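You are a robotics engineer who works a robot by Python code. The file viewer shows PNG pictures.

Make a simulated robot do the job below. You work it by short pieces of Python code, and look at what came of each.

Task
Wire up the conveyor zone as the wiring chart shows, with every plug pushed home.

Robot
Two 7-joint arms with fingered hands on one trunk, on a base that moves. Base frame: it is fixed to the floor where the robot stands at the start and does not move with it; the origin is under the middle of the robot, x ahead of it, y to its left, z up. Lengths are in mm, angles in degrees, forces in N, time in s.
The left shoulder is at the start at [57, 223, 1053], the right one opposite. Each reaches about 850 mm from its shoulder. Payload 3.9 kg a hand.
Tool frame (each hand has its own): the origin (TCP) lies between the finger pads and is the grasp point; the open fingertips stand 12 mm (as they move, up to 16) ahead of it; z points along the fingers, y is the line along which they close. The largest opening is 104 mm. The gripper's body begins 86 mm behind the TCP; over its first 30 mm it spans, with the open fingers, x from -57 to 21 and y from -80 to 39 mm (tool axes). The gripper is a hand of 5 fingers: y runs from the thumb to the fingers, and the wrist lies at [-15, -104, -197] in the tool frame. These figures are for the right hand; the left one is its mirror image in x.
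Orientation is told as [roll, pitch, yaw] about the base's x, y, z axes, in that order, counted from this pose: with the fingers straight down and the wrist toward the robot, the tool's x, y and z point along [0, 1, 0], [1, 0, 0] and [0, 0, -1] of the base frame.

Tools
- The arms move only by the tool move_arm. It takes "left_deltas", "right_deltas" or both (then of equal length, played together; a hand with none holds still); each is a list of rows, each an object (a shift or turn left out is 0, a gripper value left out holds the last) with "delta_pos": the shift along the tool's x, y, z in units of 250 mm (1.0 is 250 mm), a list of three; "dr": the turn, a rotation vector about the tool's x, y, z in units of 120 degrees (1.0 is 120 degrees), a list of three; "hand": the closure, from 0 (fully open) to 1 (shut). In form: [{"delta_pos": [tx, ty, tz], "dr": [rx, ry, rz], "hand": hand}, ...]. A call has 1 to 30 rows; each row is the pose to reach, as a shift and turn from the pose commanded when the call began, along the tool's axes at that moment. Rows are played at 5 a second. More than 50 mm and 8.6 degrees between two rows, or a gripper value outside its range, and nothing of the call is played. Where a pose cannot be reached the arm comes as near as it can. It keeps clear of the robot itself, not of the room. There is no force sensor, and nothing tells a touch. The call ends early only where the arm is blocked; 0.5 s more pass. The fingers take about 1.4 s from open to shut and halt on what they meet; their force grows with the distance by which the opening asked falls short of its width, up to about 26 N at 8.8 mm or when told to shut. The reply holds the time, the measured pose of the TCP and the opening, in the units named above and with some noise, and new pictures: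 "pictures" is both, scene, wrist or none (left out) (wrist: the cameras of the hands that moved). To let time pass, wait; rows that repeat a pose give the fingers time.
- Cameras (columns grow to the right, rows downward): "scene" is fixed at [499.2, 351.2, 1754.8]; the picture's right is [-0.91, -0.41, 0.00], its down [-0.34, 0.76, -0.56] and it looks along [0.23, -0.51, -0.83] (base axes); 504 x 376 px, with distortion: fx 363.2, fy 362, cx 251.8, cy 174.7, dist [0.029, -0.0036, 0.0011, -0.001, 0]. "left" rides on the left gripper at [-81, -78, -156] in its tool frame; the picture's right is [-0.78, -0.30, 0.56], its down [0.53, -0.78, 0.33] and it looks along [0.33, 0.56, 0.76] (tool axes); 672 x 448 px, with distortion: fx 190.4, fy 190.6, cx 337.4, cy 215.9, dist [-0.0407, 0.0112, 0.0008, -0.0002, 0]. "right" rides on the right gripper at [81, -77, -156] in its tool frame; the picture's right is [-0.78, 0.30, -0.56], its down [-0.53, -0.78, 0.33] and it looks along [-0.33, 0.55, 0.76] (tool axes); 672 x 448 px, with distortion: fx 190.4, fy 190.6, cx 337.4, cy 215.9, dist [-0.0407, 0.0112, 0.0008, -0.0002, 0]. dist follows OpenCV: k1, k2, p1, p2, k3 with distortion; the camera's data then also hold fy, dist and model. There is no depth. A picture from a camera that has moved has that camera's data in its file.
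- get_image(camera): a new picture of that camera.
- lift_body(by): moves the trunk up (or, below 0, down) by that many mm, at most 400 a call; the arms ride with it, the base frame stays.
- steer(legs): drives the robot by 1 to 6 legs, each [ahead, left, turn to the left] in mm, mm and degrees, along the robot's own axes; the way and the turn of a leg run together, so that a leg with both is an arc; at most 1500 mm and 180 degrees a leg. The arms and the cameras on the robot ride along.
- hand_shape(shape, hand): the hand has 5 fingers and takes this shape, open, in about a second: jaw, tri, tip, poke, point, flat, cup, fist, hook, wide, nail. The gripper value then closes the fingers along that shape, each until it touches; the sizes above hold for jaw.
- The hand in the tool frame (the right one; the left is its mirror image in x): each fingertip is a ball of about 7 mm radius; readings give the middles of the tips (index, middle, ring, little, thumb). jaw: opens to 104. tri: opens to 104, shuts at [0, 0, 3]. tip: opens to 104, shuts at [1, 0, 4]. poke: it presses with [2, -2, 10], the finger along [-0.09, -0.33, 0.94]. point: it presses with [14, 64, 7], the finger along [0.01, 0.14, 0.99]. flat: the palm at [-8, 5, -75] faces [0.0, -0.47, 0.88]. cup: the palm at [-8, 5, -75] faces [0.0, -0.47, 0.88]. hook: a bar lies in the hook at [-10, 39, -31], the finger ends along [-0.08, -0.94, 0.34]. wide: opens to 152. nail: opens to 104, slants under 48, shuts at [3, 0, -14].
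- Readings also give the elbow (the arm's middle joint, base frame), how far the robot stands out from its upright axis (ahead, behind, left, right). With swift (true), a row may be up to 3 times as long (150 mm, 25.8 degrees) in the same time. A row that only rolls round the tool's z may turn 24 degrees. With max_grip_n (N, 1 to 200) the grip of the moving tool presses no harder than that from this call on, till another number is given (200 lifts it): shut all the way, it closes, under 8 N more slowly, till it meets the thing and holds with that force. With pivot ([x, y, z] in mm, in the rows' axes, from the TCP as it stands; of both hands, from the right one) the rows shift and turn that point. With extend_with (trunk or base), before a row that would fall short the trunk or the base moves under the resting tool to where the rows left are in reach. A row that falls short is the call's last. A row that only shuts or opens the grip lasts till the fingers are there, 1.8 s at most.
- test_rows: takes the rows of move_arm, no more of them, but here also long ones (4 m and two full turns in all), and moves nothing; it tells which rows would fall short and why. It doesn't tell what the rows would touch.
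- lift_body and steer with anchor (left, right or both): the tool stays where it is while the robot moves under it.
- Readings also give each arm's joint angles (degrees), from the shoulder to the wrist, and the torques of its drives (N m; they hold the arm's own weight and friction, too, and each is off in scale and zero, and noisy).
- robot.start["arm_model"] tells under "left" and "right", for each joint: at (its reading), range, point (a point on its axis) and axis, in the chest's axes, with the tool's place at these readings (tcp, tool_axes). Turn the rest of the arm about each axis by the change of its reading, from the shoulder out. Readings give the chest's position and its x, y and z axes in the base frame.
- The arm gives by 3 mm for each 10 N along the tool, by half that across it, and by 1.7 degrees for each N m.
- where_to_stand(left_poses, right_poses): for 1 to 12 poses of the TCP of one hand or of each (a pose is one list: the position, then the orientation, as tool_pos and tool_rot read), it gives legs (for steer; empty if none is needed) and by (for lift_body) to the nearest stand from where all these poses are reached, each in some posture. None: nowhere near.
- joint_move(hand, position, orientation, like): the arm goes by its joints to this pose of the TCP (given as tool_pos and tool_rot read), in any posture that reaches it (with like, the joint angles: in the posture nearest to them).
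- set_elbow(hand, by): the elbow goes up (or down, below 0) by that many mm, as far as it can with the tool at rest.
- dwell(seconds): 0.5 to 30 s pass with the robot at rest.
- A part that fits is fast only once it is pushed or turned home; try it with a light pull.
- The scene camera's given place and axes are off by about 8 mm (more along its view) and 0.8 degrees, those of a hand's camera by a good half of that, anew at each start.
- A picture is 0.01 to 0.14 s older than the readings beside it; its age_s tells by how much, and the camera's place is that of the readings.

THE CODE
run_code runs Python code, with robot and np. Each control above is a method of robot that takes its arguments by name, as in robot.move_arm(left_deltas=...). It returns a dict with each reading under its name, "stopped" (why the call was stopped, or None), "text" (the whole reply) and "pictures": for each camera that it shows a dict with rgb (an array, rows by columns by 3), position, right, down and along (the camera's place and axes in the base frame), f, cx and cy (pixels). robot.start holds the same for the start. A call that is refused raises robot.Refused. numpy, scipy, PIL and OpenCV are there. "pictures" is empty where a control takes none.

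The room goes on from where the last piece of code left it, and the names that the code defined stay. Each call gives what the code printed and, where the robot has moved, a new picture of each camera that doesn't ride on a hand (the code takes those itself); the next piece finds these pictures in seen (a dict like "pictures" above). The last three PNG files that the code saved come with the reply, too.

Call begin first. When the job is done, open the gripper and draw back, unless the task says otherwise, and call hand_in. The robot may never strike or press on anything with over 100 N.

Request:
begin()

```text
The code runs in /workdir/runs/start0.
clock: 0.0
left_tool_pos: [524.2, 49.4, 1154.5]
left_tool_rot: [0.1, 0.0, 0.0]
left_width: 103.5
left_shape: jaw
left_fingertips: [[-6.5, 58.0, 3.3], [11.0, 59.2, 4.3], [28.8, 59.5, 0.2], [42.8, 57.3, -19.4], [-0.5, -59.0, 2.0]]
left_joint angles: [116.3, 14.7, -55.3, 84.3, 65.4, -115.3, 58.0]
left_joint torques: [26.58, 0.81, 5.64, -1.82, -0.14, 0.47, -0.27]
left_elbow: [362.7, 290.4, 1157.6]
right_tool_pos: [424.4, -305.3, 1192.9]
right_tool_rot: [0.0, -0.1, -0.1]
right_width: 103.7
right_shape: jaw
right_fingertips: [[5.4, 57.5, 3.3], [-11.5, 58.2, 4.2], [-28.6, 59.3, 0.4], [-43.0, 56.6, -19.3], [-0.3, -59.2, 2.0]]
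right_joint angles: [129.1, 56.4, -58.9, 99.5, -90.1, 115.3, -138.1]
right_joint torques: [11.18, -4.47, 4.22, -1.98, -0.44, -0.63, -0.01]
right_elbow: [220.8, -487.2, 1155.4]
trunk travel left (down, up): [-177.0, 215.0]
robot x, y, heading: [-3.0, -0.5, 0.2]
stands out: [600.0, 423.0, 366.0, 565.0]
chest position: [20.4, -1.2, 1058.6]
chest axes: [[0.9862, 0.0002, -0.1657], [0.0, 1.0, 0.0013], [0.1657, -0.0013, 0.9862]]
at 0 s; pictures: scene
```

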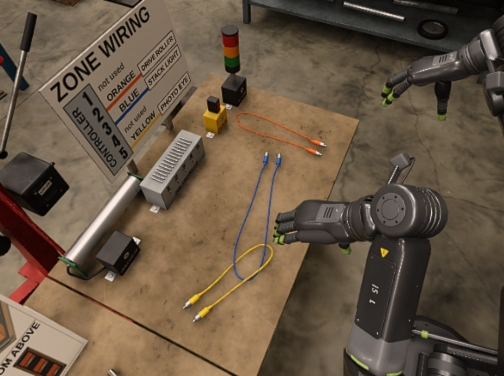

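```python
from PIL import Image
import cv2
print(robot.start.keys())
print(robot.start['arm_model'])
P={}
for c in ['scene','left','right']:
    r=robot.get_image(camera=c)
    p=r['pictures'][c]; P[c]=p
    print(c,{k:v for k,v in p.items() if k!='rgb'})
    im=Image.fromarray(p['rgb'])
    s=3 if c=='scene' else 2
    im.resize((im.width*s,im.height*s),Image.LANCZOS).save(f'{c}.png')
```

```text
dict_keys(['stopped', 'text', 'clock', 'left_tool_pos', 'left_tool_rot', 'left_width', 'left_shape', 'left_fingertips', 'left_joint angles', 'left_joint torques', 'left_elbow', 'right_tool_pos', 'right_tool_rot', 'right_width', 'right_shape', 'right_fingertips', 'right_joint angles', 'right_joint torques', 'right_elbow', 'trunk travel left (down, up)', 'robot x, y, heading', 'stands out', 'chest position', 'chest axes', 'pictures', 'arm_model'])
{'left': {'at': [116.34, 14.68, -55.34, 84.35, 65.39, -115.28, 58.03], 'range': [[-66.0, 170.0], [-23.0, 147.0], [-147.0, 147.0], [2.0, 144.0], [-164.0, 164.0], [-115.0, 115.0], [-172.0, 172.0]], 'point': [[38.0, 154.9, 0.2], [38.0, 224.4, 0.1], [123.1, 249.3, 42.4], [320.4, 291.6, 153.2], [339.6, 224.1, 222.8], [343.4, 66.6, 354.9], [383.3, 66.5, 317.1]], 'axis': [[-0.0002, -1.0, 0.0013], [-0.4455, 0.0012, 0.8953], [-0.8661, -0.2537, -0.4306], [0.4953, -0.5511, -0.6715], [-0.0187, 0.7661, -0.6425], [-0.5833, -0.5303, -0.6153], [-0.7263, 0.0013, 0.6874]], 'slides': [False, False, False, False, False, False, False], 'tcp': [479.2, 51.3, 177.8], 'tool_axes': [[0.0003, 1.0, -0.0016], [0.9861, 0.0, 0.1664], [0.1664, -0.0017, -0.9861]]}, 'right': {'at': [129.1, 56.43, -58.92, 99.48, -90.11, 115.26, -138.1], 'range': [[-66.0, 170.0], [-23.0, 147.0], [-147.0, 147.0], [2.0, 144.0], [-164.0, 164.0], [-115.0, 115.0], [-172.0, 172.0]], 'point': [[37.9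, -152.2, 0.6], [37.9, -221.7, 0.7], [80.0, -303.5, 35.1], [182.7, -485.0, 132.5], [206.7, -441.3, 217.9], [238.2, -316.8, 378.5], [278.2, -317.0, 340.7]], 'axis': [[-0.0002, -1.0, 0.0013], [0.6322, -0.0011, -0.7748], [0.4283, -0.8328, 0.3506], [-0.8747, -0.2848, 0.3921], [0.1531, 0.6053, 0.7811], [-0.4581, 0.7439, -0.4867], [0.7266, -0.0021, -0.6871]], 'slides': [False, False, False, False, False, False, False], 'tcp': [374.1, -302.3, 201.4], 'tool_axes': [[0.0011, 1.0, -0.002], [0.986, -0.0007, 0.1668], [0.1668, -0.0021, -0.986]]}}
scene {'position': array([ 499.2,  351.2, 1754.8]), 'right': array([-0.9128, -0.4084,  0.    ]), 'down': array([-0.3387,  0.7572, -0.5585]), 'along': array([ 0.2281, -0.5098, -0.8295]), 'f': 363.2, 'cx': 251.8, 'cy': 174.7, 'fy': 362.0, 'dist': array([ 0.029 , -0.0036,  0.0011, -0.001 ,  0.    ]), 'model': 'radial', 'age_s': 0.13}
left {'position': array([ 447.7,  -31.6, 1311.4]), 'right': array([-0.2966, -0.7756, -0.5572]), 'down': array([-0.7768,  0.5353, -0.3316]), 'along': array([ 0.5556,  0.3345, -0.7612]), 'f': 190.4, 'cx': 337.4, 'cy': 215.9, 'fy': 190.6, 'dist': array([-0.0407,  0.0112,  0.0008, -0.0002,  0.    ]), 'model': 'radial', 'age_s': 0.118}
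right {'position': array([ 346.1, -225.5, 1348.6]), 'right': array([ 0.2948, -0.7768,  0.5565]), 'down': array([-0.7781, -0.5332, -0.332 ]), 'along': array([ 0.5546, -0.3352, -0.7617]), 'f': 190.4, 'cx': 337.4, 'cy': 215.9, 'fy': 190.6, 'dist': array([-0.0407,  0.0112,  0.0008, -0.0002,  0.    ]), 'model': 'radial', 'age_s': 0.117}
at 0 s; pictures: scene.png, left.png, right.png
```

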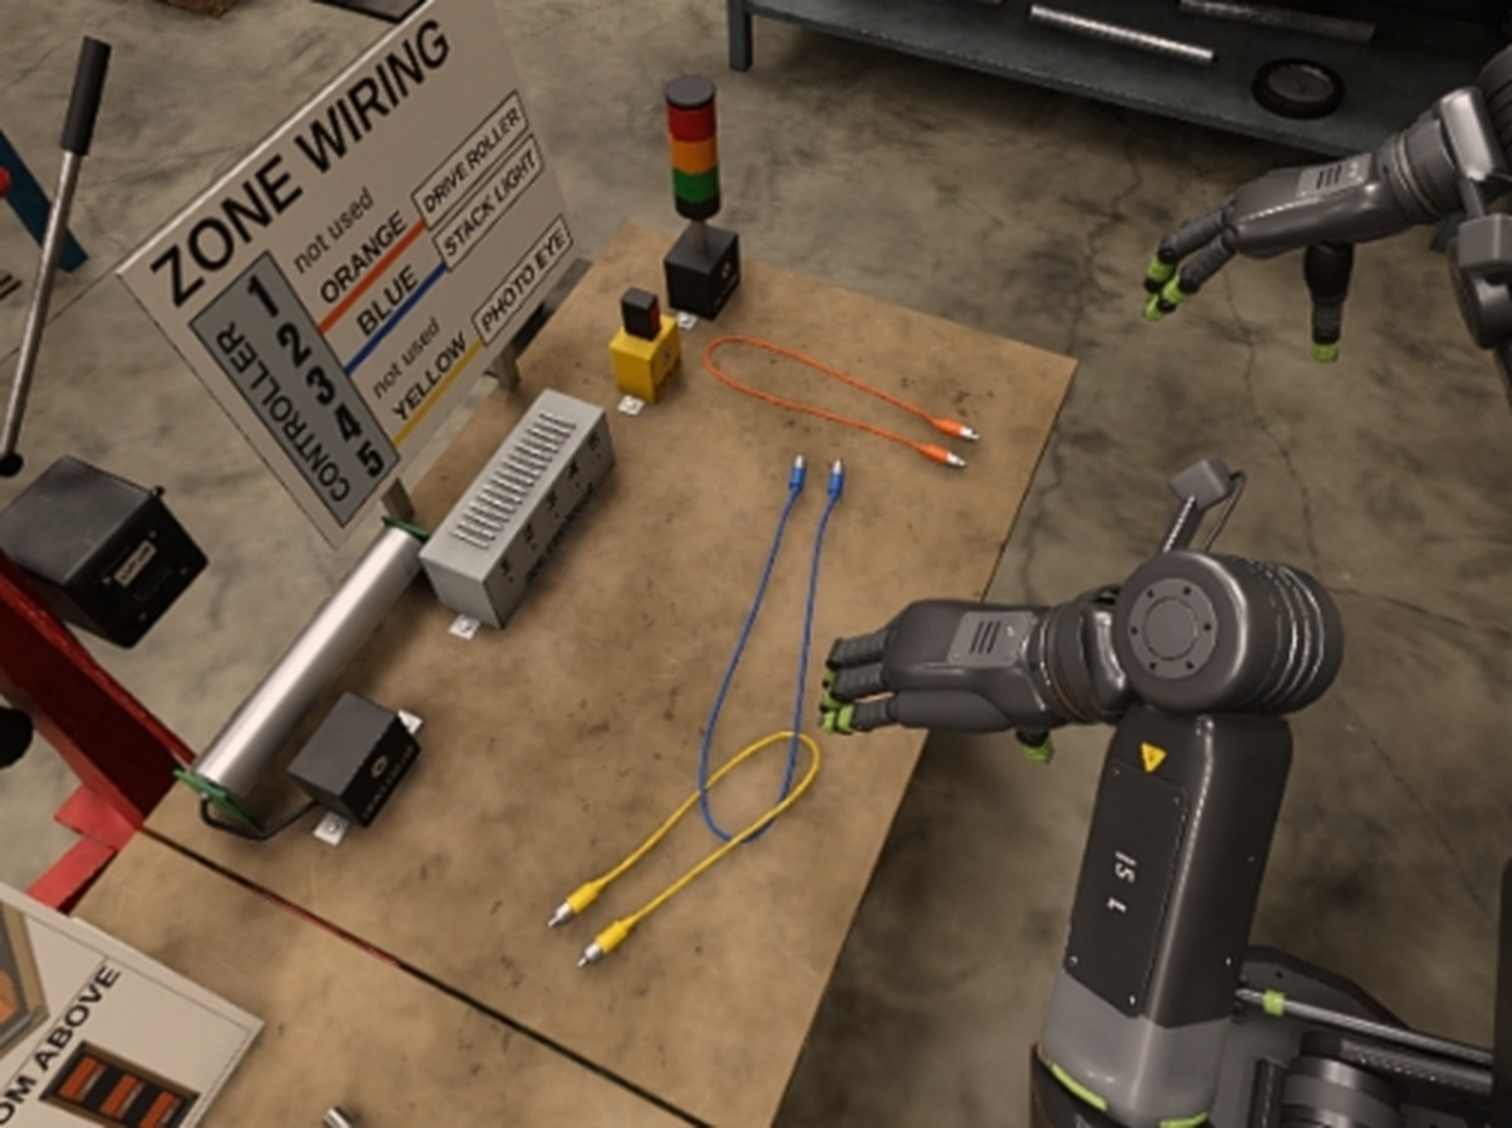

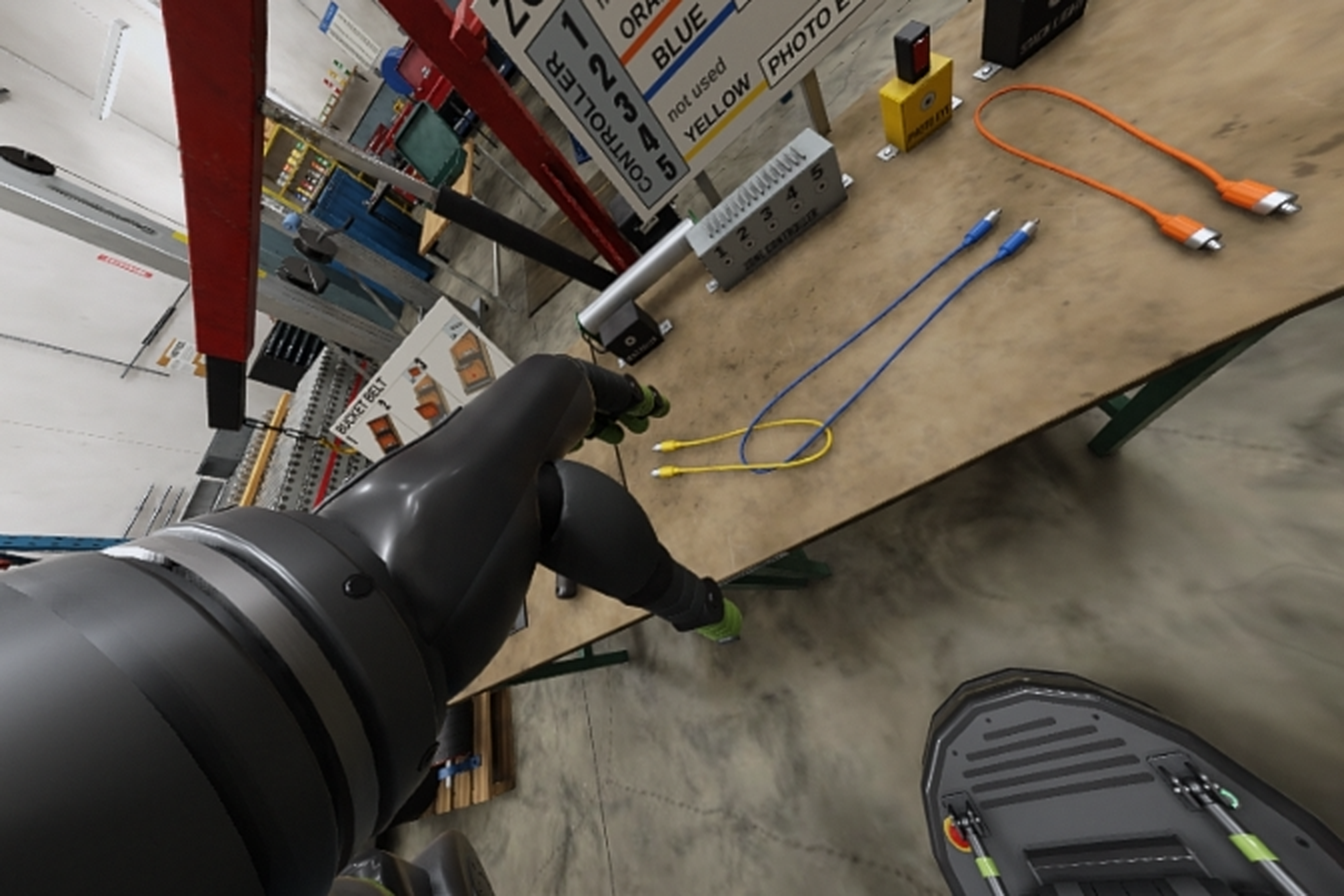

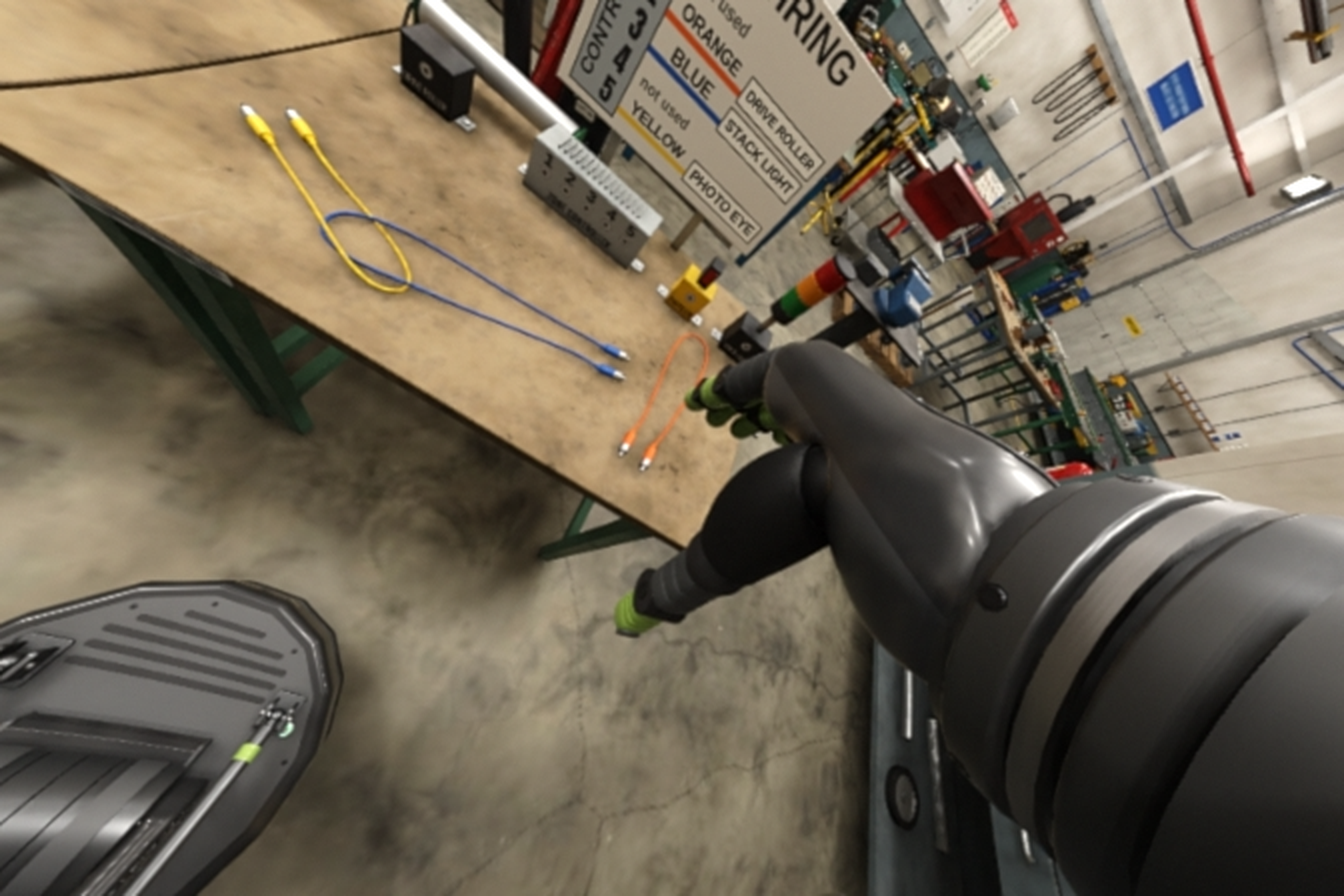

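```python
from scipy.spatial.transform import Rotation as Rot
np.set_printoptions(precision=2,suppress=True,linewidth=160)
def KD(p):
    return np.array([[p['f'],0,p['cx']],[0,p.get('fy',p['f']),p['cy']],[0,0,1.]]),np.array(p['dist'],float)
def CR(p):
    R=np.array([p['right'],p['down'],p['along']]).T
    u,s,vt=np.linalg.svd(R); return u@vt
def ray(p,uv):
    K,D=KD(p)
    n=cv2.undistortPointsIter(np.array([[uv]],float),K,D,None,None,(3,100,1e-9))[0,0]
    d=CR(p)@np.array([n[0],n[1],1]); return np.array(p['position'],float),d/np.linalg.norm(d)
def proj(p,X):
    K,D=KD(p)
    Xc=(np.atleast_2d(np.array(X,float))-p['position'])@CR(p)
    uv=cv2.projectPoints(Xc,np.zeros(3),np.zeros(3),K,D)[0][:,0]
    return uv if np.ndim(X)>1 else uv[0]
def tri(obs):
    A=np.zeros((3,3));b=np.zeros(3);rs=[]
    for p,uv in obs:
        o,d=ray(p,uv);M=np.eye(3)-np.outer(d,d);A+=M;b+=M@o;rs.append((o,M))
    X=np.linalg.solve(A,b)
    return X,np.array([np.linalg.norm(M@(X-o)) for o,M in rs])
def onz(p,uv,z):
    o,d=ray(p,uv);return o+d*(z-o[2])/d[2]
def sc(u,v,s): return ((u+.5)/s-.5,(v+.5)/s-.5)
pts={
'or_a':[(962,464),(1220,246),(621,455)],
'or_b':[(977,437),(1298,208),(642,470)],
'bl_a':[(800,457),(999,211),(629,359)],
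'bl_b':[(838,460),(1038,221),(624,379)],
'ye_a':[(550,925),(654,447),(289,110)],
'ye_b':[(580,966),(652,474),(243,105)],
'drive':[(379,767),(631,341),(426,71)],
'photo':[(667,357),(929,100),(687,299)],
'stack':[(727,270),None,(746,346)],
'c1':[(508,583),(728,261),(545,171)],
'c5':[(597,455),(822,186),(623,246)],
}
for k,v in pts.items():
    obs=[(P[c],sc(*uv,s)) for c,s,uv in zip(['scene','left','right'],[3,2,2],v) if uv]
    print(k,*tri(obs))
```

```text
or_a [ 593.81 -356.13  879.73] [17.77  9.35  9.53]
or_b [ 589.62 -392.38  884.18] [17.43  9.57  9.34]
bl_a [ 746.88 -299.08  881.45] [19.38 10.16 11.18]
bl_b [ 708.76 -308.72  881.92] [17.37  9.66  9.24]
ye_a [753.93 206.4  873.85] [21.95 12.21  9.81]
ye_b [717.28 224.42 873.7 ] [21.18 10.53 10.65]
drive [928.36 159.46 918.02] [21.24 10.72 10.9 ]
photo [ 906.92 -331.67  926.86] [18.06 12.75  8.87]
stack [ 902.76 -472.33  923.67] [13.77 13.77]
c1 [923.16 -34.97 920.78] [23.16 11.69 11.9 ]
c5 [ 917.55 -192.98  918.31] [18.07 13.56  9.54]
at 0 s; pictures: none, as the robot has not moved
```

```python
import time
for k,v in pts.items():
    obs=[(P[c],sc(*uv,s)) for c,s,uv in zip(['scene','left','right'],[3,2,2],v) if uv and c!='scene']
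    if len(obs)==2: print(k,*tri(obs))
for uv in [(1076,360),(772,1127),(632,222),(145,828)]: print(onz(P['scene'],sc(*uv,3),870))
for uv in [(1343,292),(730,575),(450,702)]: print(onz(P['left'],sc(*uv,2),870))
for uv in [(0,142),(680,545)]: print(onz(P['right'],sc(*uv,2),870))
print('base front',onz(P['left'],sc(1020,668,2),250),onz(P['right'],sc(250,582,2),250), tri([(P['left'],sc(1020,668,2)),(P['right'],sc(260,584,2))]))
for yaw in [-90,-60,90]:
  for pit in [0,-30]:
    for h in ['left','right']:
        r=robot.where_to_stand(**{h+'_poses':[[870,-100,920,0,0,yaw]]}) if pit==0 else None
        if r: print(h,yaw,r['text'])
```

```text
or_a [ 605.25 -367.75  871.71] [0.84 0.84]
or_b [ 601.4  -405.96  874.72] [1.27 1.27]
bl_a [ 766.45 -312.18  869.27] [1.25 1.25]
bl_b [ 723.38 -319.74  873.23] [1.63 1.63]
ye_a [766.02 203.68 873.12] [1.35 1.35]
ye_b [726.31 219.5  876.26] [0.06 0.06]
drive [948.97 160.   912.52] [0.85 0.85]
photo [ 925.34 -344.11  921.02] [5.3 5.3]
c1 [940.06 -41.01 918.91] [1. 1.]
c5 [ 945.96 -202.11  905.31] [5.9 5.9]
[ 513.77 -533.12  870.  ]
[521.82 273.08 870.  ]
[1058.99 -534.05  870.  ]
[1075.68  283.46  870.  ]
[ 534.51 -369.48  870.  ]
[548.3  161.98 870.  ]
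[562.07 762.69 870.  ]
[547.07 237.84 870.  ]
[ 529.85 -507.59  870.  ]
base front [292.8  -67.14 250.  ] [273.3   22.13 250.  ] (array([310.3 , -52.68, 499.58]), array([19.72, 19.72]))
left -90 legs: [[375.0, -75.0, 0.0]]
by: 0.0
right -90 legs: [[300.0, 150.0, 0.0]]
by: 0.0
left -60 legs: [[300.0, -75.0, 0.0]]
by: 0.0
right -60 legs: [[300.0, 0.0, 0.0]]
by: 0.0
left 90 legs: [[375.0, -225.0, 0.0]]
by: 0.0
right 90 legs: [[375.0, 0.0, 0.0]]
by: 0.0
at 0 s; pictures: scene
```

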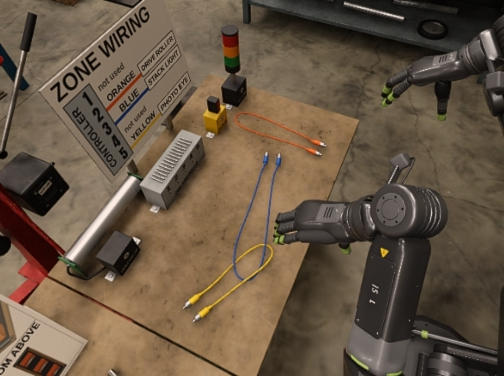

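```python
R0=np.array([[0,1,0],[1,0,0],[0,0,-1.]]).T
def rpy2R(rpy): return Rot.from_euler('xyz',rpy,degrees=True).as_matrix()@R0
def R2rpy(R): return Rot.from_matrix(R@R0.T).as_euler('xyz',degrees=True)
S={}
def upd(r):
    for k,v in r.items():
        if k not in('pictures','text'): S[k]=v
    if r.get('stopped'): print('STOPPED:',r['stopped'])
    return r
def pose(h): return np.array(S[h+'_tool_pos'],float),rpy2R(S[h+'_tool_rot'])
r=robot.get_image(camera='left'); print(r.keys()); print(r['text'])
L=[]
for i in range(6):
    r=upd(robot.dwell(seconds=0.5)); L.append(r['left_tool_pos']+r['left_tool_rot']+r['right_tool_pos']+r['right_tool_rot']+r['robot x, y, heading'])
print(np.array(L))
for i in range(3):
    p=robot.get_image(camera='left')['pictures']['left']; print(p['position'],p['along'].tolist())
r=upd(robot.steer(legs=[[200,-50,0]])); print(r['text'])
```

```text
dict_keys(['stopped', 'text', 'taken', 'pictures'])
taken
[[ 523.7   49.7 1154.4    0.1    0.     0.   423.9 -305.  1192.5    0.1    0.    -0.1   -3.    -0.5    0.2]
 [ 523.7   49.7 1154.5    0.1    0.     0.   423.9 -305.1 1192.5    0.1    0.    -0.1   -3.    -0.5    0.2]
 [ 523.7   49.7 1154.5    0.1    0.     0.   423.9 -305.1 1192.5    0.1    0.    -0.1   -3.    -0.5    0.2]
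 [ 523.7   49.6 1154.4    0.1    0.     0.   423.9 -305.1 1192.5    0.1    0.    -0.1   -3.    -0.5    0.2]
 [ 523.7   49.6 1154.5    0.1    0.     0.   423.9 -305.1 1192.5    0.1    0.    -0.1   -3.    -0.5    0.2]
 [ 523.7   49.6 1154.5    0.1    0.     0.   423.9 -305.1 1192.5    0.1    0.    -0.1   -3.    -0.5    0.2]]
[ 447.4  -31.6 1311.3] [0.5548, 0.3353, -0.7614]
[ 447.4  -31.6 1311.3] [0.5548, 0.3353, -0.7614]
[ 447.4  -31.6 1311.3] [0.5548, 0.3353, -0.7614]
clock: 5.5
left_tool_pos: [724.5, -0.9, 1153.5]
left_tool_rot: [0.1, 0.0, 0.0]
left_width: 103.9
left_shape: jaw
left_fingertips: [[-6.5, 58.0, 3.3], [11.0, 59.2, 4.3], [28.8, 59.5, 0.2], [42.8, 57.3, -19.4], [-0.5, -59.0, 2.0]]
left_joint angles: [116.4, 14.6, -55.3, 84.3, 65.4, -115.4, 58.0]
left_joint torques: [26.56, 0.98, 5.46, -2.13, -0.23, 0.63, -0.3]
left_elbow: [562.9, 242.6, 1159.0]
right_tool_pos: [624.0, -355.5, 1193.3]
right_tool_rot: [0.1, 0.0, -0.1]
right_width: 103.7
right_shape: jaw
right_fingertips: [[5.4, 57.5, 3.3], [-11.5, 58.2, 4.2], [-28.6, 59.3, 0.4], [-43.0, 56.6, -19.3], [-0.3, -59.2, 2.0]]
right_joint angles: [129.1, 56.4, -58.9, 99.4, -90.0, 115.3, -138.1]
right_joint torques: [10.69, -4.66, 3.97, -2.04, -0.54, -0.73, -0.06]
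right_elbow: [421.2, -538.5, 1161.7]
trunk travel left (down, up): [-177.0, 215.0]
robot x, y, heading: [204.1, -48.1, -0.3]
stands out: [599.0, 423.0, 365.0, 565.0]
chest position: [219.7, -51.4, 1057.9]
chest axes: [[0.9862, 0.0002, -0.1653], [0.0, 1.0, 0.0012], [0.1653, -0.0012, 0.9862]]
at 5 s; pictures: scene
```

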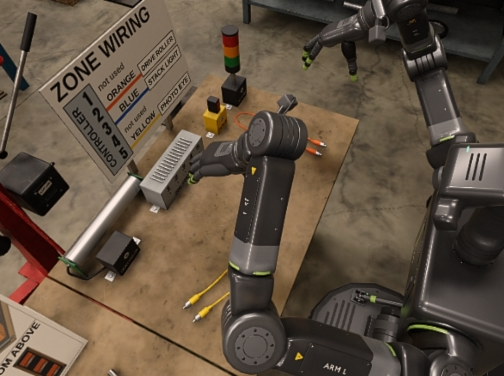

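```python
from scipy.optimize import least_squares
AM=robot.start['arm_model']
def chest():
    A=np.array(S['chest axes']).T; u,s,vt=np.linalg.svd(A); return np.array(S['chest position'],float),u@vt
def rodr(a,t):
    K=np.array([[0,-a[2],a[1]],[a[2],0,-a[0]],[-a[1],a[0],0]]);return np.eye(3)+np.sin(t)*K+(1-np.cos(t))*K@K
AMx={h:dict(ax=[np.array(a)/np.linalg.norm(a) for a in AM[h]['axis']],pt=np.array(AM[h]['point']),at=np.array(AM[h]['at']),rg=np.array(AM[h]['range']),tcp=np.array(AM[h]['tcp']),ta=np.array(AM[h]['tool_axes']).T) for h in AM if h in('left','right')}
def fk(h,q,ch=None,full=False):
    m=AMx[h]; t,R=ch if ch is not None else chest(); t=t.copy(); js=[];ax=[]
    for i in range(7):
        js.append(R@m['pt'][i]+t);ax.append(R@m['ax'][i])
        Ri=rodr(m['ax'][i],np.radians(q[i]-m['at'][i]))
        t=t+R@(m['pt'][i]-Ri@m['pt'][i]); R=R@Ri
    p=R@m['tcp']+t; Rt=R@m['ta']
    return (p,Rt,np.array(js),np.array(ax)) if full else (p,Rt)
def ik(h,p,R,q0,ch=None,it=80):
    ch=ch if ch is not None else chest()
    m=AMx[h]; q=np.array(q0,float); lo,hi=m['rg'].T
    for k in range(it):
        pp,RR,js,ax=fk(h,q,ch,True)
        e=np.r_[(p-pp)/300,Rot.from_matrix(R@RR.T).as_rotvec()]
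        J=np.vstack([np.cross(ax,pp-js).T/300,ax.T])
        Ji=J.T@np.linalg.inv(J@J.T+1e-3*np.eye(6))
        g=np.exp(-(q-lo)/15)-np.exp(-(hi-q)/15)
        dq=Ji@e+((np.eye(7)-np.linalg.pinv(J)@J)@g*0.15 if k<it-10 else 0)
        dq*=min(1,0.4/np.abs(dq).max()) if np.abs(dq).max()>0 else 1
        q=np.clip(q+np.degrees(dq),lo,hi)
    pp,RR,js,ax=fk(h,q,ch,True)
    return q,np.linalg.norm(p-pp),np.degrees(Rot.from_matrix(R@RR.T).magnitude()),np.minimum(q-lo,hi-q).min(),js
def ikall(h,p,R,n=10,ch=None):
    rng=np.random.default_rng(0); lo,hi=AMx[h]['rg'].T; out=[]
    for i in range(n):
        q0=S[h+'_joint angles'] if i==0 else lo+(hi-lo)*(0.15+0.7*rng.random(7))
        s=ik(h,np.array(p,float),R,q0,ch)
        if s[1]<2 and s[2]<1 and not any(np.abs(s[0]-o[0]).max()<25 for o in out): out.append(s)
    return sorted(out,key=lambda s:-s[3])
for h in ['left','right']: print(fk(h,S[h+'_joint angles'])[0],pose(h)[0])
def shifted(dx,dy,dz):
    t,R=chest(); return t+[dx,dy,dz],R
for dz in [0,100,200]:
  for yaw in [-90,-45,0,45,90,135,180,-135]:
    for dy in [-150]:
        s=ikall('right',[720,-51+dy,875],rpy2R([0,0,yaw]),6,shifted(0,0,dz))
        print(dz,yaw,[(np.round(a[0]).astype(int).tolist(),int(a[3]),int(a[4][3][2])) for a in s[:2]])
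```

```text
[ 721.23   -0.41 1154.56] [ 724.5   -0.9 1153.5]
[ 621.75 -353.69 1194.39] [ 624.  -355.5 1193.3]
0 -90 [([126, 13, -124, 88, -79, 99, -27], 15, 1184)]
0 -45 [([123, 28, -115, 108, -106, 91, -57], 24, 1163)]
0 0 [([105, 46, -93, 117, -121, 78, -105], 26, 1075)]
0 45 [([96, 53, -82, 109, 83, -59, 12], 35, 1043), ([56, 28, -22, 109, 57, -99, -2], 16, 863)]
0 90 [([113, 45, -106, 89, -49, 61, 122], 40, 1103), ([84, 43, -63, 89, -75, 81, 133], 34, 993)]
0 135 [([111, 30, -108, 67, -40, 91, 78], 24, 1103), ([125, -23, 140, 67, 62, 103, 19], 0, 1172)]
0 180 [([115, 15, -121, 56, -41, 108, 35], 6, 1129)]
0 -135 [([121, 9, -127, 66, -56, 108, 0], 7, 1160)]
100 -90 [([111, 14, -122, 86, -90, 97, -22], 18, 1207)]
100 -45 [([108, 27, -115, 106, -119, 89, -51], 25, 1188), ([35, -14, -13, 106, 138, 109, -141], 6, 875)]
100 0 [([92, 45, -96, 115, -136, 72, -100], 27, 1118)]
100 45 [([81, 52, -80, 107, 71, -52, 12], 37, 1084), ([40, 22, -16, 107, 45, -92, -14], 22, 898)]
100 90 [([102, 44, -108, 87, -53, 52, 116], 38, 1156), ([65, 38, -50, 87, -88, 81, 127], 34, 1011)]
100 135 [([100, 29, -107, 65, -46, 84, 73], 30, 1147), ([114, -23, 138, 65, 67, 96, 16], 0, 1212)]
100 180 [([103, 15, -117, 54, -50, 102, 34], 13, 1163)]
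100 -135 [([108, 9, -123, 64, -66, 103, 2], 12, 1188)]
200 -90 [([96, 13, -119, 78, -102, 95, -21], 20, 1221), ([38, -20, -7, 78, 126, 112, -93], 2, 991)]
200 -45 [([93, 25, -115, 99, -131, 86, -49], 28, 1210), ([29, -2, -23, 99, -29, -101, 58], 14, 949)]
200 0 [([82, 42, -101, 108, -149, 64, -95], 14, 1170)]
200 45 [([68, 48, -81, 99, 62, -43, 9], 44, 1134), ([29, 13, -10, 99, 36, -83, -28], 31, 957)]
200 90 [([91, 40, -110, 79, -52, 45, 107], 36, 1206), ([50, 30, -39, 79, -101, 81, 116], 33, 1043)]
200 135 [([88, 25, -106, 56, -50, 80, 66], 35, 1187), ([98, -21, 131, 56, 75, 92, 15], 1, 1233)]
200 180 []
200 -135 [([93, 8, -118, 55, -77, 100, 1], 15, 1206)]
at 5 s; pictures: none, as the robot has not moved
```

```python
import pickle
VIEWS=[]
def snap(h,tag=''):
    p=robot.get_image(camera=h)['pictures'][h]; p=dict(p); p['cam']=h; p['tag']=tag
    if h!='scene': p['tp'],p['tR']=pose(h)
    p['id']=len(VIEWS); VIEWS.append(p); return p
def save(p,name,s=2,box=None,marks=None):
    im=Image.fromarray(p['rgb'] if isinstance(p,dict) else p)
    x0=y0=0
    if box is not None: box=[int(b) for b in box]; im=im.crop(box); x0,y0=box[:2]
    im=np.array(im.resize((im.width*s,im.height*s),Image.BICUBIC))
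    if marks is not None:
        for m in marks: cv2.circle(im,(int(round((m[0]-x0+.5)*s-.5)),int(round((m[1]-y0+.5)*s-.5))),2,(255,0,255),-1)
    if name: Image.fromarray(im).save(name)
    return im
def row(p0,Ra,p,R,g=None):
    d={'delta_pos':(Ra.T@(p-p0)/250).tolist(),'dr':(Rot.from_matrix(Ra.T@R).as_rotvec(degrees=True)/120).tolist()}
    if g is not None: d['hand']=float(g)
    return d
def interp(p0,Ra,p1,Rb,step=40,ang=8):
    rv=Rot.from_matrix(Ra.T@Rb).as_rotvec()
    n=int(max(1,np.ceil(np.linalg.norm(p1-p0)/step),np.ceil(np.degrees(np.linalg.norm(rv))/ang)))
    return [(p0+(p1-p0)*k/n,Ra@Rot.from_rotvec(rv*k/n).as_matrix()) for k in range(1,n+1)]
CMD={}
def cmd(h): return CMD[h] if h in CMD else pose(h)
def play(h,W,g=None,test=True,**kw):
    while W:
        p0,Ra=cmd(h); w,W=W[:30],W[30:]
        rows=[row(p0,Ra,p,R,g) for p,R in w]
        r=upd(robot.move_arm(**{h+'_deltas':rows},**kw))
        CMD[h]=w[-1]
        if r['stopped']: CMD.pop(h); return r
    return r
def goto(h,p,R=None,g=None,step=40,ang=8,quiet=False,**kw):
    p0,Ra=cmd(h); R=Ra if R is None else (rpy2R(R) if np.ndim(R)==1 else R); p=np.array(p,float)
    r=play(h,interp(p0,Ra,p,R,step,ang),g,**kw)
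    pm,Rm=pose(h)
    if not quiet: print(h,pm,S[h+'_tool_rot'],'err',pm-p,round(np.degrees(Rot.from_matrix(Rm@R.T).magnitude()),2),'w',S[h+'_width'],'q',np.round(S[h+'_joint angles']).astype(int),'elb',np.round(S[h+'_elbow']))
    return r
def test(h,p,R):
    p0,Ra=cmd(h); R=rpy2R(R) if np.ndim(R)==1 else R
    return robot.test_rows(**{h+'_deltas':[row(p0,Ra,np.array(p,float),R)]})['text']
snap('left');snap('right')
print(test('right',[680,-400,1000],[0,0,0]))
r=goto('right',[680,-400,1000],[0,0,0]); print(S['chest position'],S['chest axes'])
p=snap('right'); save(p,'a.png')
```

```text
every row is in reach
right fingertips at the last pose, as now bent (base frame): [[737.0, -393.0, 998.0], [738.0, -410.0, 997.0], [738.0, -427.0, 1001.0], [737.0, -442.0, 1020.0], [620.0, -399.0, 999.0]]
right [ 679.7 -399.4 1001.1] [0.1, 0.0, -0.1] err [-0.3  0.6  1.1] 0.14 w 103.8 q [ 110   75  -73  114 -100   84 -141] elb [ 358. -585. 1077.]
[219.7, -51.7, 1058.2] [[0.9863, 0.0003, -0.1652], [0.0, 1.0, 0.0016], [0.1652, -0.0015, 0.9863]]
at 8 s; pictures: scene, a.png
```

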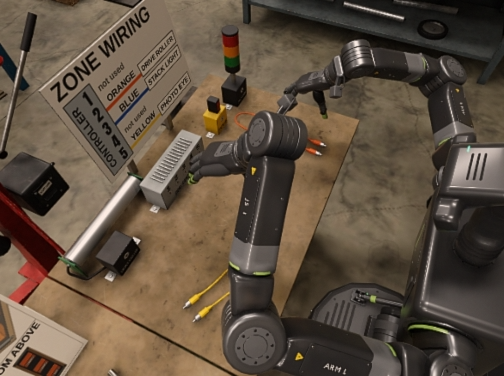

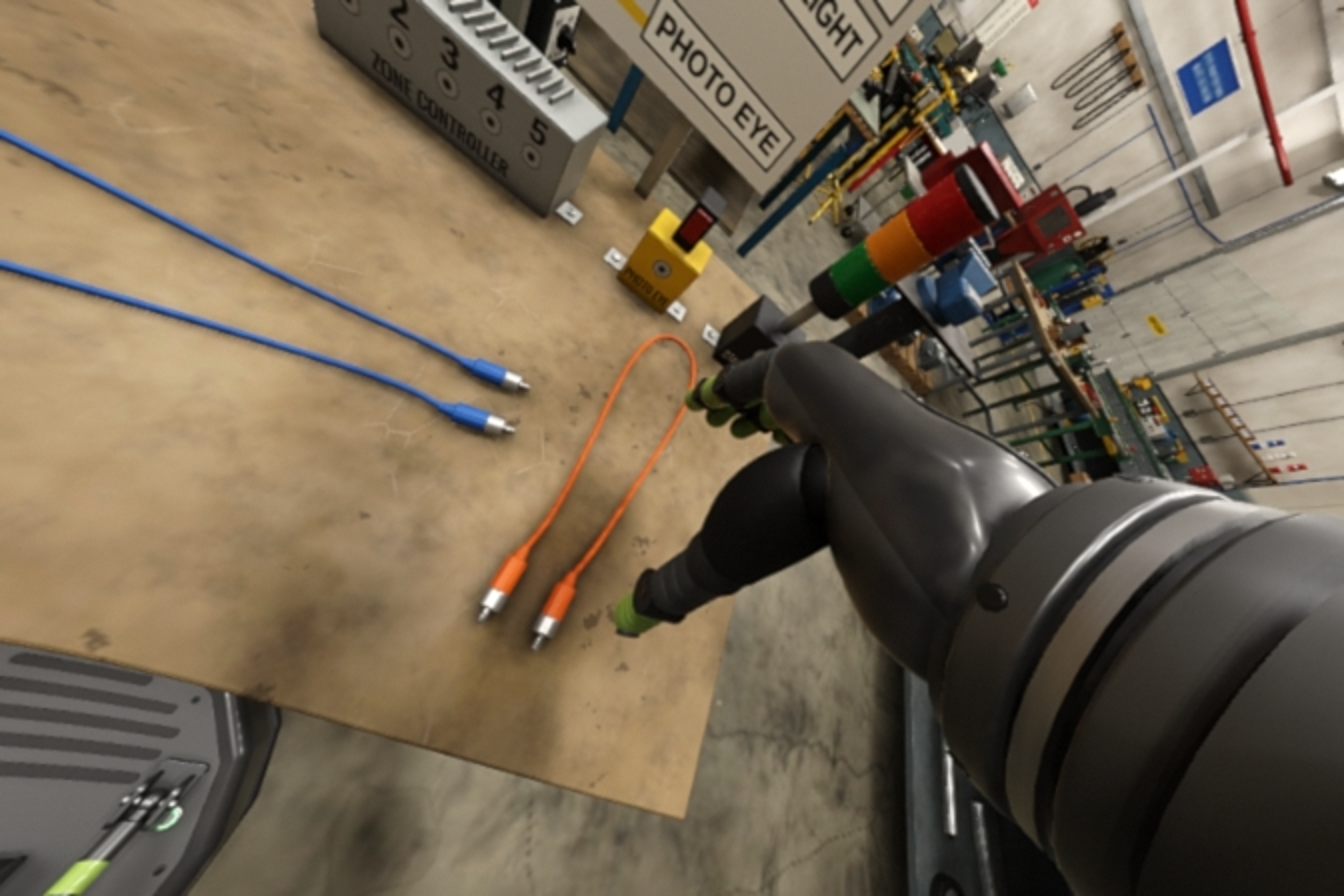

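```python
def seq(h,poses,tag='cal'):
    out=[]
    for p,o in poses:
        t=test(h,p,o)
        if not t.startswith('every row'): print('skip',p,o,t[:200]); continue
        r=goto(h,p,o)
        if r['stopped']: break
        upd(robot.dwell(seconds=0.5)); out.append(snap(h,tag))
    return out
def sheet(ps,name,cols=3):
    ims=[p['rgb'] if isinstance(p,dict) else p for p in ps]
    H=max(i.shape[0] for i in ims);W=max(i.shape[1] for i in ims)
    rows=(len(ims)+cols-1)//cols; A=np.zeros((rows*H,cols*W,3),np.uint8)
    for k,i in enumerate(ims): A[k//cols*H:k//cols*H+i.shape[0],k%cols*W:k%cols*W+i.shape[1]]=i
    Image.fromarray(A).save(name)
o=seq('left',[([760,60,1050],[0,0,0]),([780,120,1000],[0,-15,-20]),([800,60,1010],[0,-25,-45]),([800,0,1020],[0,-35,-10]),([790,180,1000],[-15,-20,-30]),([760,230,1000],[0,0,20]),([720,260,1000],[15,0,0]),([720,200,1020],[0,10,45]),([720,220,1100],[0,-10,0])])
sheet(o,'a.png')
```

```text
left [ 758.8   60.8 1050.7] [0.1, 0.0, 0.0] err [-1.2  0.8  0.7] 0.1 w 103.9 q [114  32 -73  96  71 -96  60] elb [ 539.  330. 1133.]
left [ 779.9  120.2 1002.1] [-0.2, -14.8, -19.9] err [-0.1  0.2  2.1] 0.28 w 103.9 q [100  52 -69 109  66 -68  39] elb [ 475.  418. 1061.]
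left [ 798.2   61.2 1010.4] [-0.3, -25.0, -44.6] err [-1.8  1.2  0.4] 0.39 w 103.9 q [ 94  48 -65 100  82 -50   8] elb [ 491.  404. 1038.]
left [ 799.6    0.3 1021.8] [-0.1, -34.9, -10.0] err [-0.4  0.3  1.8] 0.14 w 103.9 q [ 94  32 -70 115  26 -79  68] elb [ 543.  333. 1030.]
left [ 789.7  180.4 1000.4] [-14.7, -20.0, -30.0] err [-0.3  0.4  0.4] 0.3 w 103.9 q [ 90  61 -61  95  99 -53   3] elb [ 430.  454. 1037.]
left [ 758.2  230.3 1001.1] [-0.3, -0.2, 20.3] err [-1.8  0.3  1.1] 0.47 w 103.9 q [109  53 -75 103  66 -97  65] elb [ 469.  424. 1088.]
left [ 719.1  260.5 1002. ] [15.1, 0.1, -0.1] err [-0.9  0.5  2. ] 0.17 w 103.9 q [110  60 -75 112  67 -96  41] elb [ 439.  445. 1091.]
left [ 719.3  200.2 1020.6] [0.2, 10.1, 45.0] err [-0.7  0.2  0.6] 0.22 w 103.9 q [ 121   46  -88   99   81 -108   93] elb [ 481.  391. 1148.]
left [ 719.5  220.1 1101.1] [0.2, -10.0, -0.1] err [-0.5  0.1  1.1] 0.21 w 103.9 q [126  61 -81 109  78 -85  48] elb [ 415.  449. 1143.]
at 29 s; pictures: scene
```

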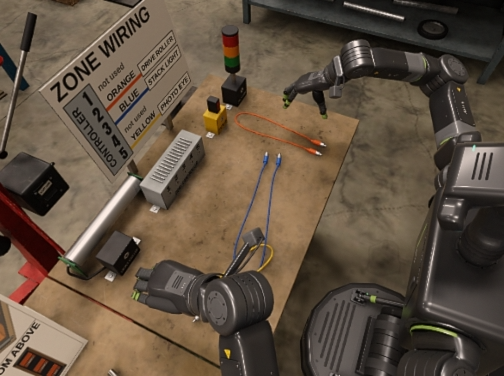

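View /workdir/runs/start0/a.png

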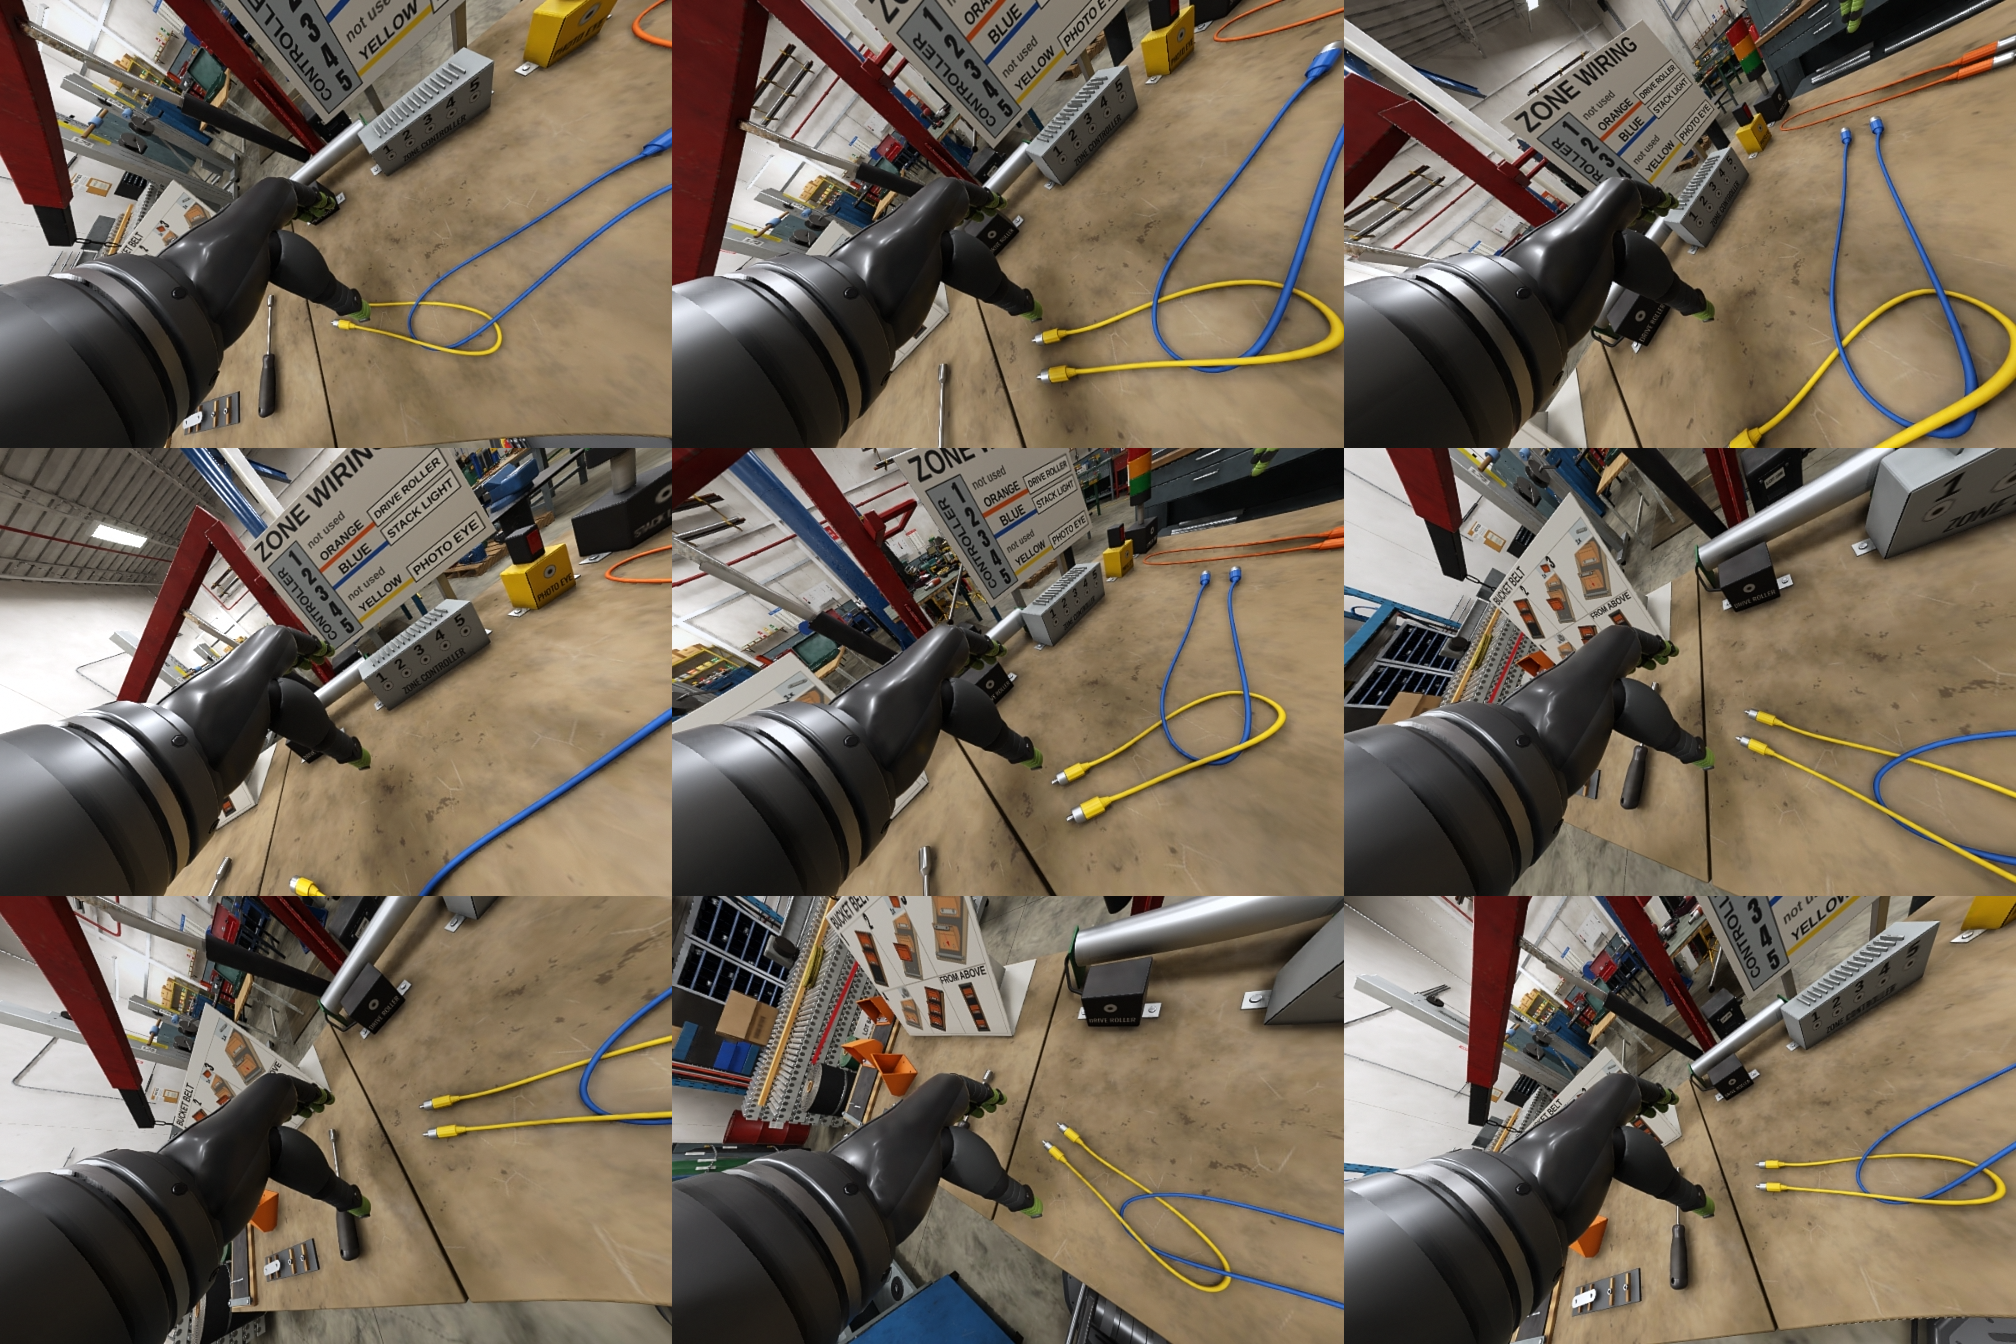

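```python
o=seq('right',[([780,-420,1000],[0,-15,20]),([800,-420,1010],[0,-30,10]),([800,-330,1000],[15,-25,35]),([800,-260,1000],[0,-35,10]),([800,-190,990],[20,-30,45]),([780,-130,1000],[0,-10,60]),([760,-180,1000],[0,0,0]),([740,-280,1000],[0,0,-40]),([720,-360,1000],[-15,-10,-20]),([700,-330,1080],[0,-10,20])])
sheet(o[:4],'b.png',2);sheet(o[4:8],'c.png',2)
```

```text
skip [780, -420, 1000] [0, -15, 20] right hand would fall short: row 1 (row 1: joint 7 at its end (1 is at the shoulder); short by 7.0 mm and 2.0 degrees; another posture of the arm reaches the last pose; with extend_with the robot look
right [ 800.2 -417.6 1012.3] [0.1, -29.8, 10.2] err [0.2 2.4 2.3] 0.33 w 103.8 q [  96   77  -73  105 -113   41 -153] elb [ 348. -588. 1061.]
skip [800, -330, 1000] [15, -25, 35] right hand would fall short: row 1 (row 1: joint 7 at its end (1 is at the shoulder); short by 53.0 mm and 22.0 degrees; another posture of the arm reaches the last pose; with extend_with the robot lo
right [ 800.9 -259.   998.9] [0.0, -35.1, 10.0] err [ 0.9  1.  -1.1] 0.1 w 103.8 q [  91   61  -72  119 -147   56 -118] elb [ 431. -548. 1039.]
right [ 798.8 -190.   991.3] [20.2, -29.8, 44.9] err [-1.2  0.   1.3] 0.26 w 103.8 q [ 137   42 -143   87 -155  -33  -79] elb [ 463. -484. 1199.]
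skip [780, -130, 1000] [0, -10, 60] right hand would fall short: row 1 (row 1: joint 3, 5 at its end (1 is at the shoulder); short by 31.0 mm and 15.0 degrees; another posture of the arm reaches the last pose; with extend_with the robot
skip [760, -180, 1000] [0, 0, 0] right hand would fall short: row 1 (row 1: joint 3, 5 at its end (1 is at the shoulder); short by 35.0 mm and 50.0 degrees; another posture of the arm reaches the last pose; with extend_with the robot
skip [740, -280, 1000] [0, 0, -40] right hand would fall short: row 1 (row 1: joint 3, 5 at its end (1 is at the shoulder); short by 94.0 mm and 82.0 degrees; another posture of the arm reaches the last pose; with extend_with the robot
skip [720, -360, 1000] [-15, -10, -20] right hand would fall short: row 1 (row 1: joint 3, 5 at its end (1 is at the shoulder); short by 166.0 mm and 75.0 degrees; another posture of the arm reaches the last pose; with extend_with the robo
skip [700, -330, 1080] [0, -10, 20] right hand would fall short: row 1 (row 1: joint 3, 5 at its end (1 is at the shoulder); short by 165.0 mm and 35.0 degrees; another posture of the arm reaches the last pose; with extend_with the robo
Traceback (most recent call last):
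  File "code8", line 3, in <module>
    sheet(o[:4],'b.png',2);sheet(o[4:8],'c.png',2)
                           ~~~~~^^^^^^^^^^^^^^^^^^
  File "code7", line 13, in sheet
    H=max(i.shape[0] for i in ims);W=max(i.shape[1] for i in ims)
ValueError: max() iterable argument is empty
at 37 s; pictures: scene, b.png
```

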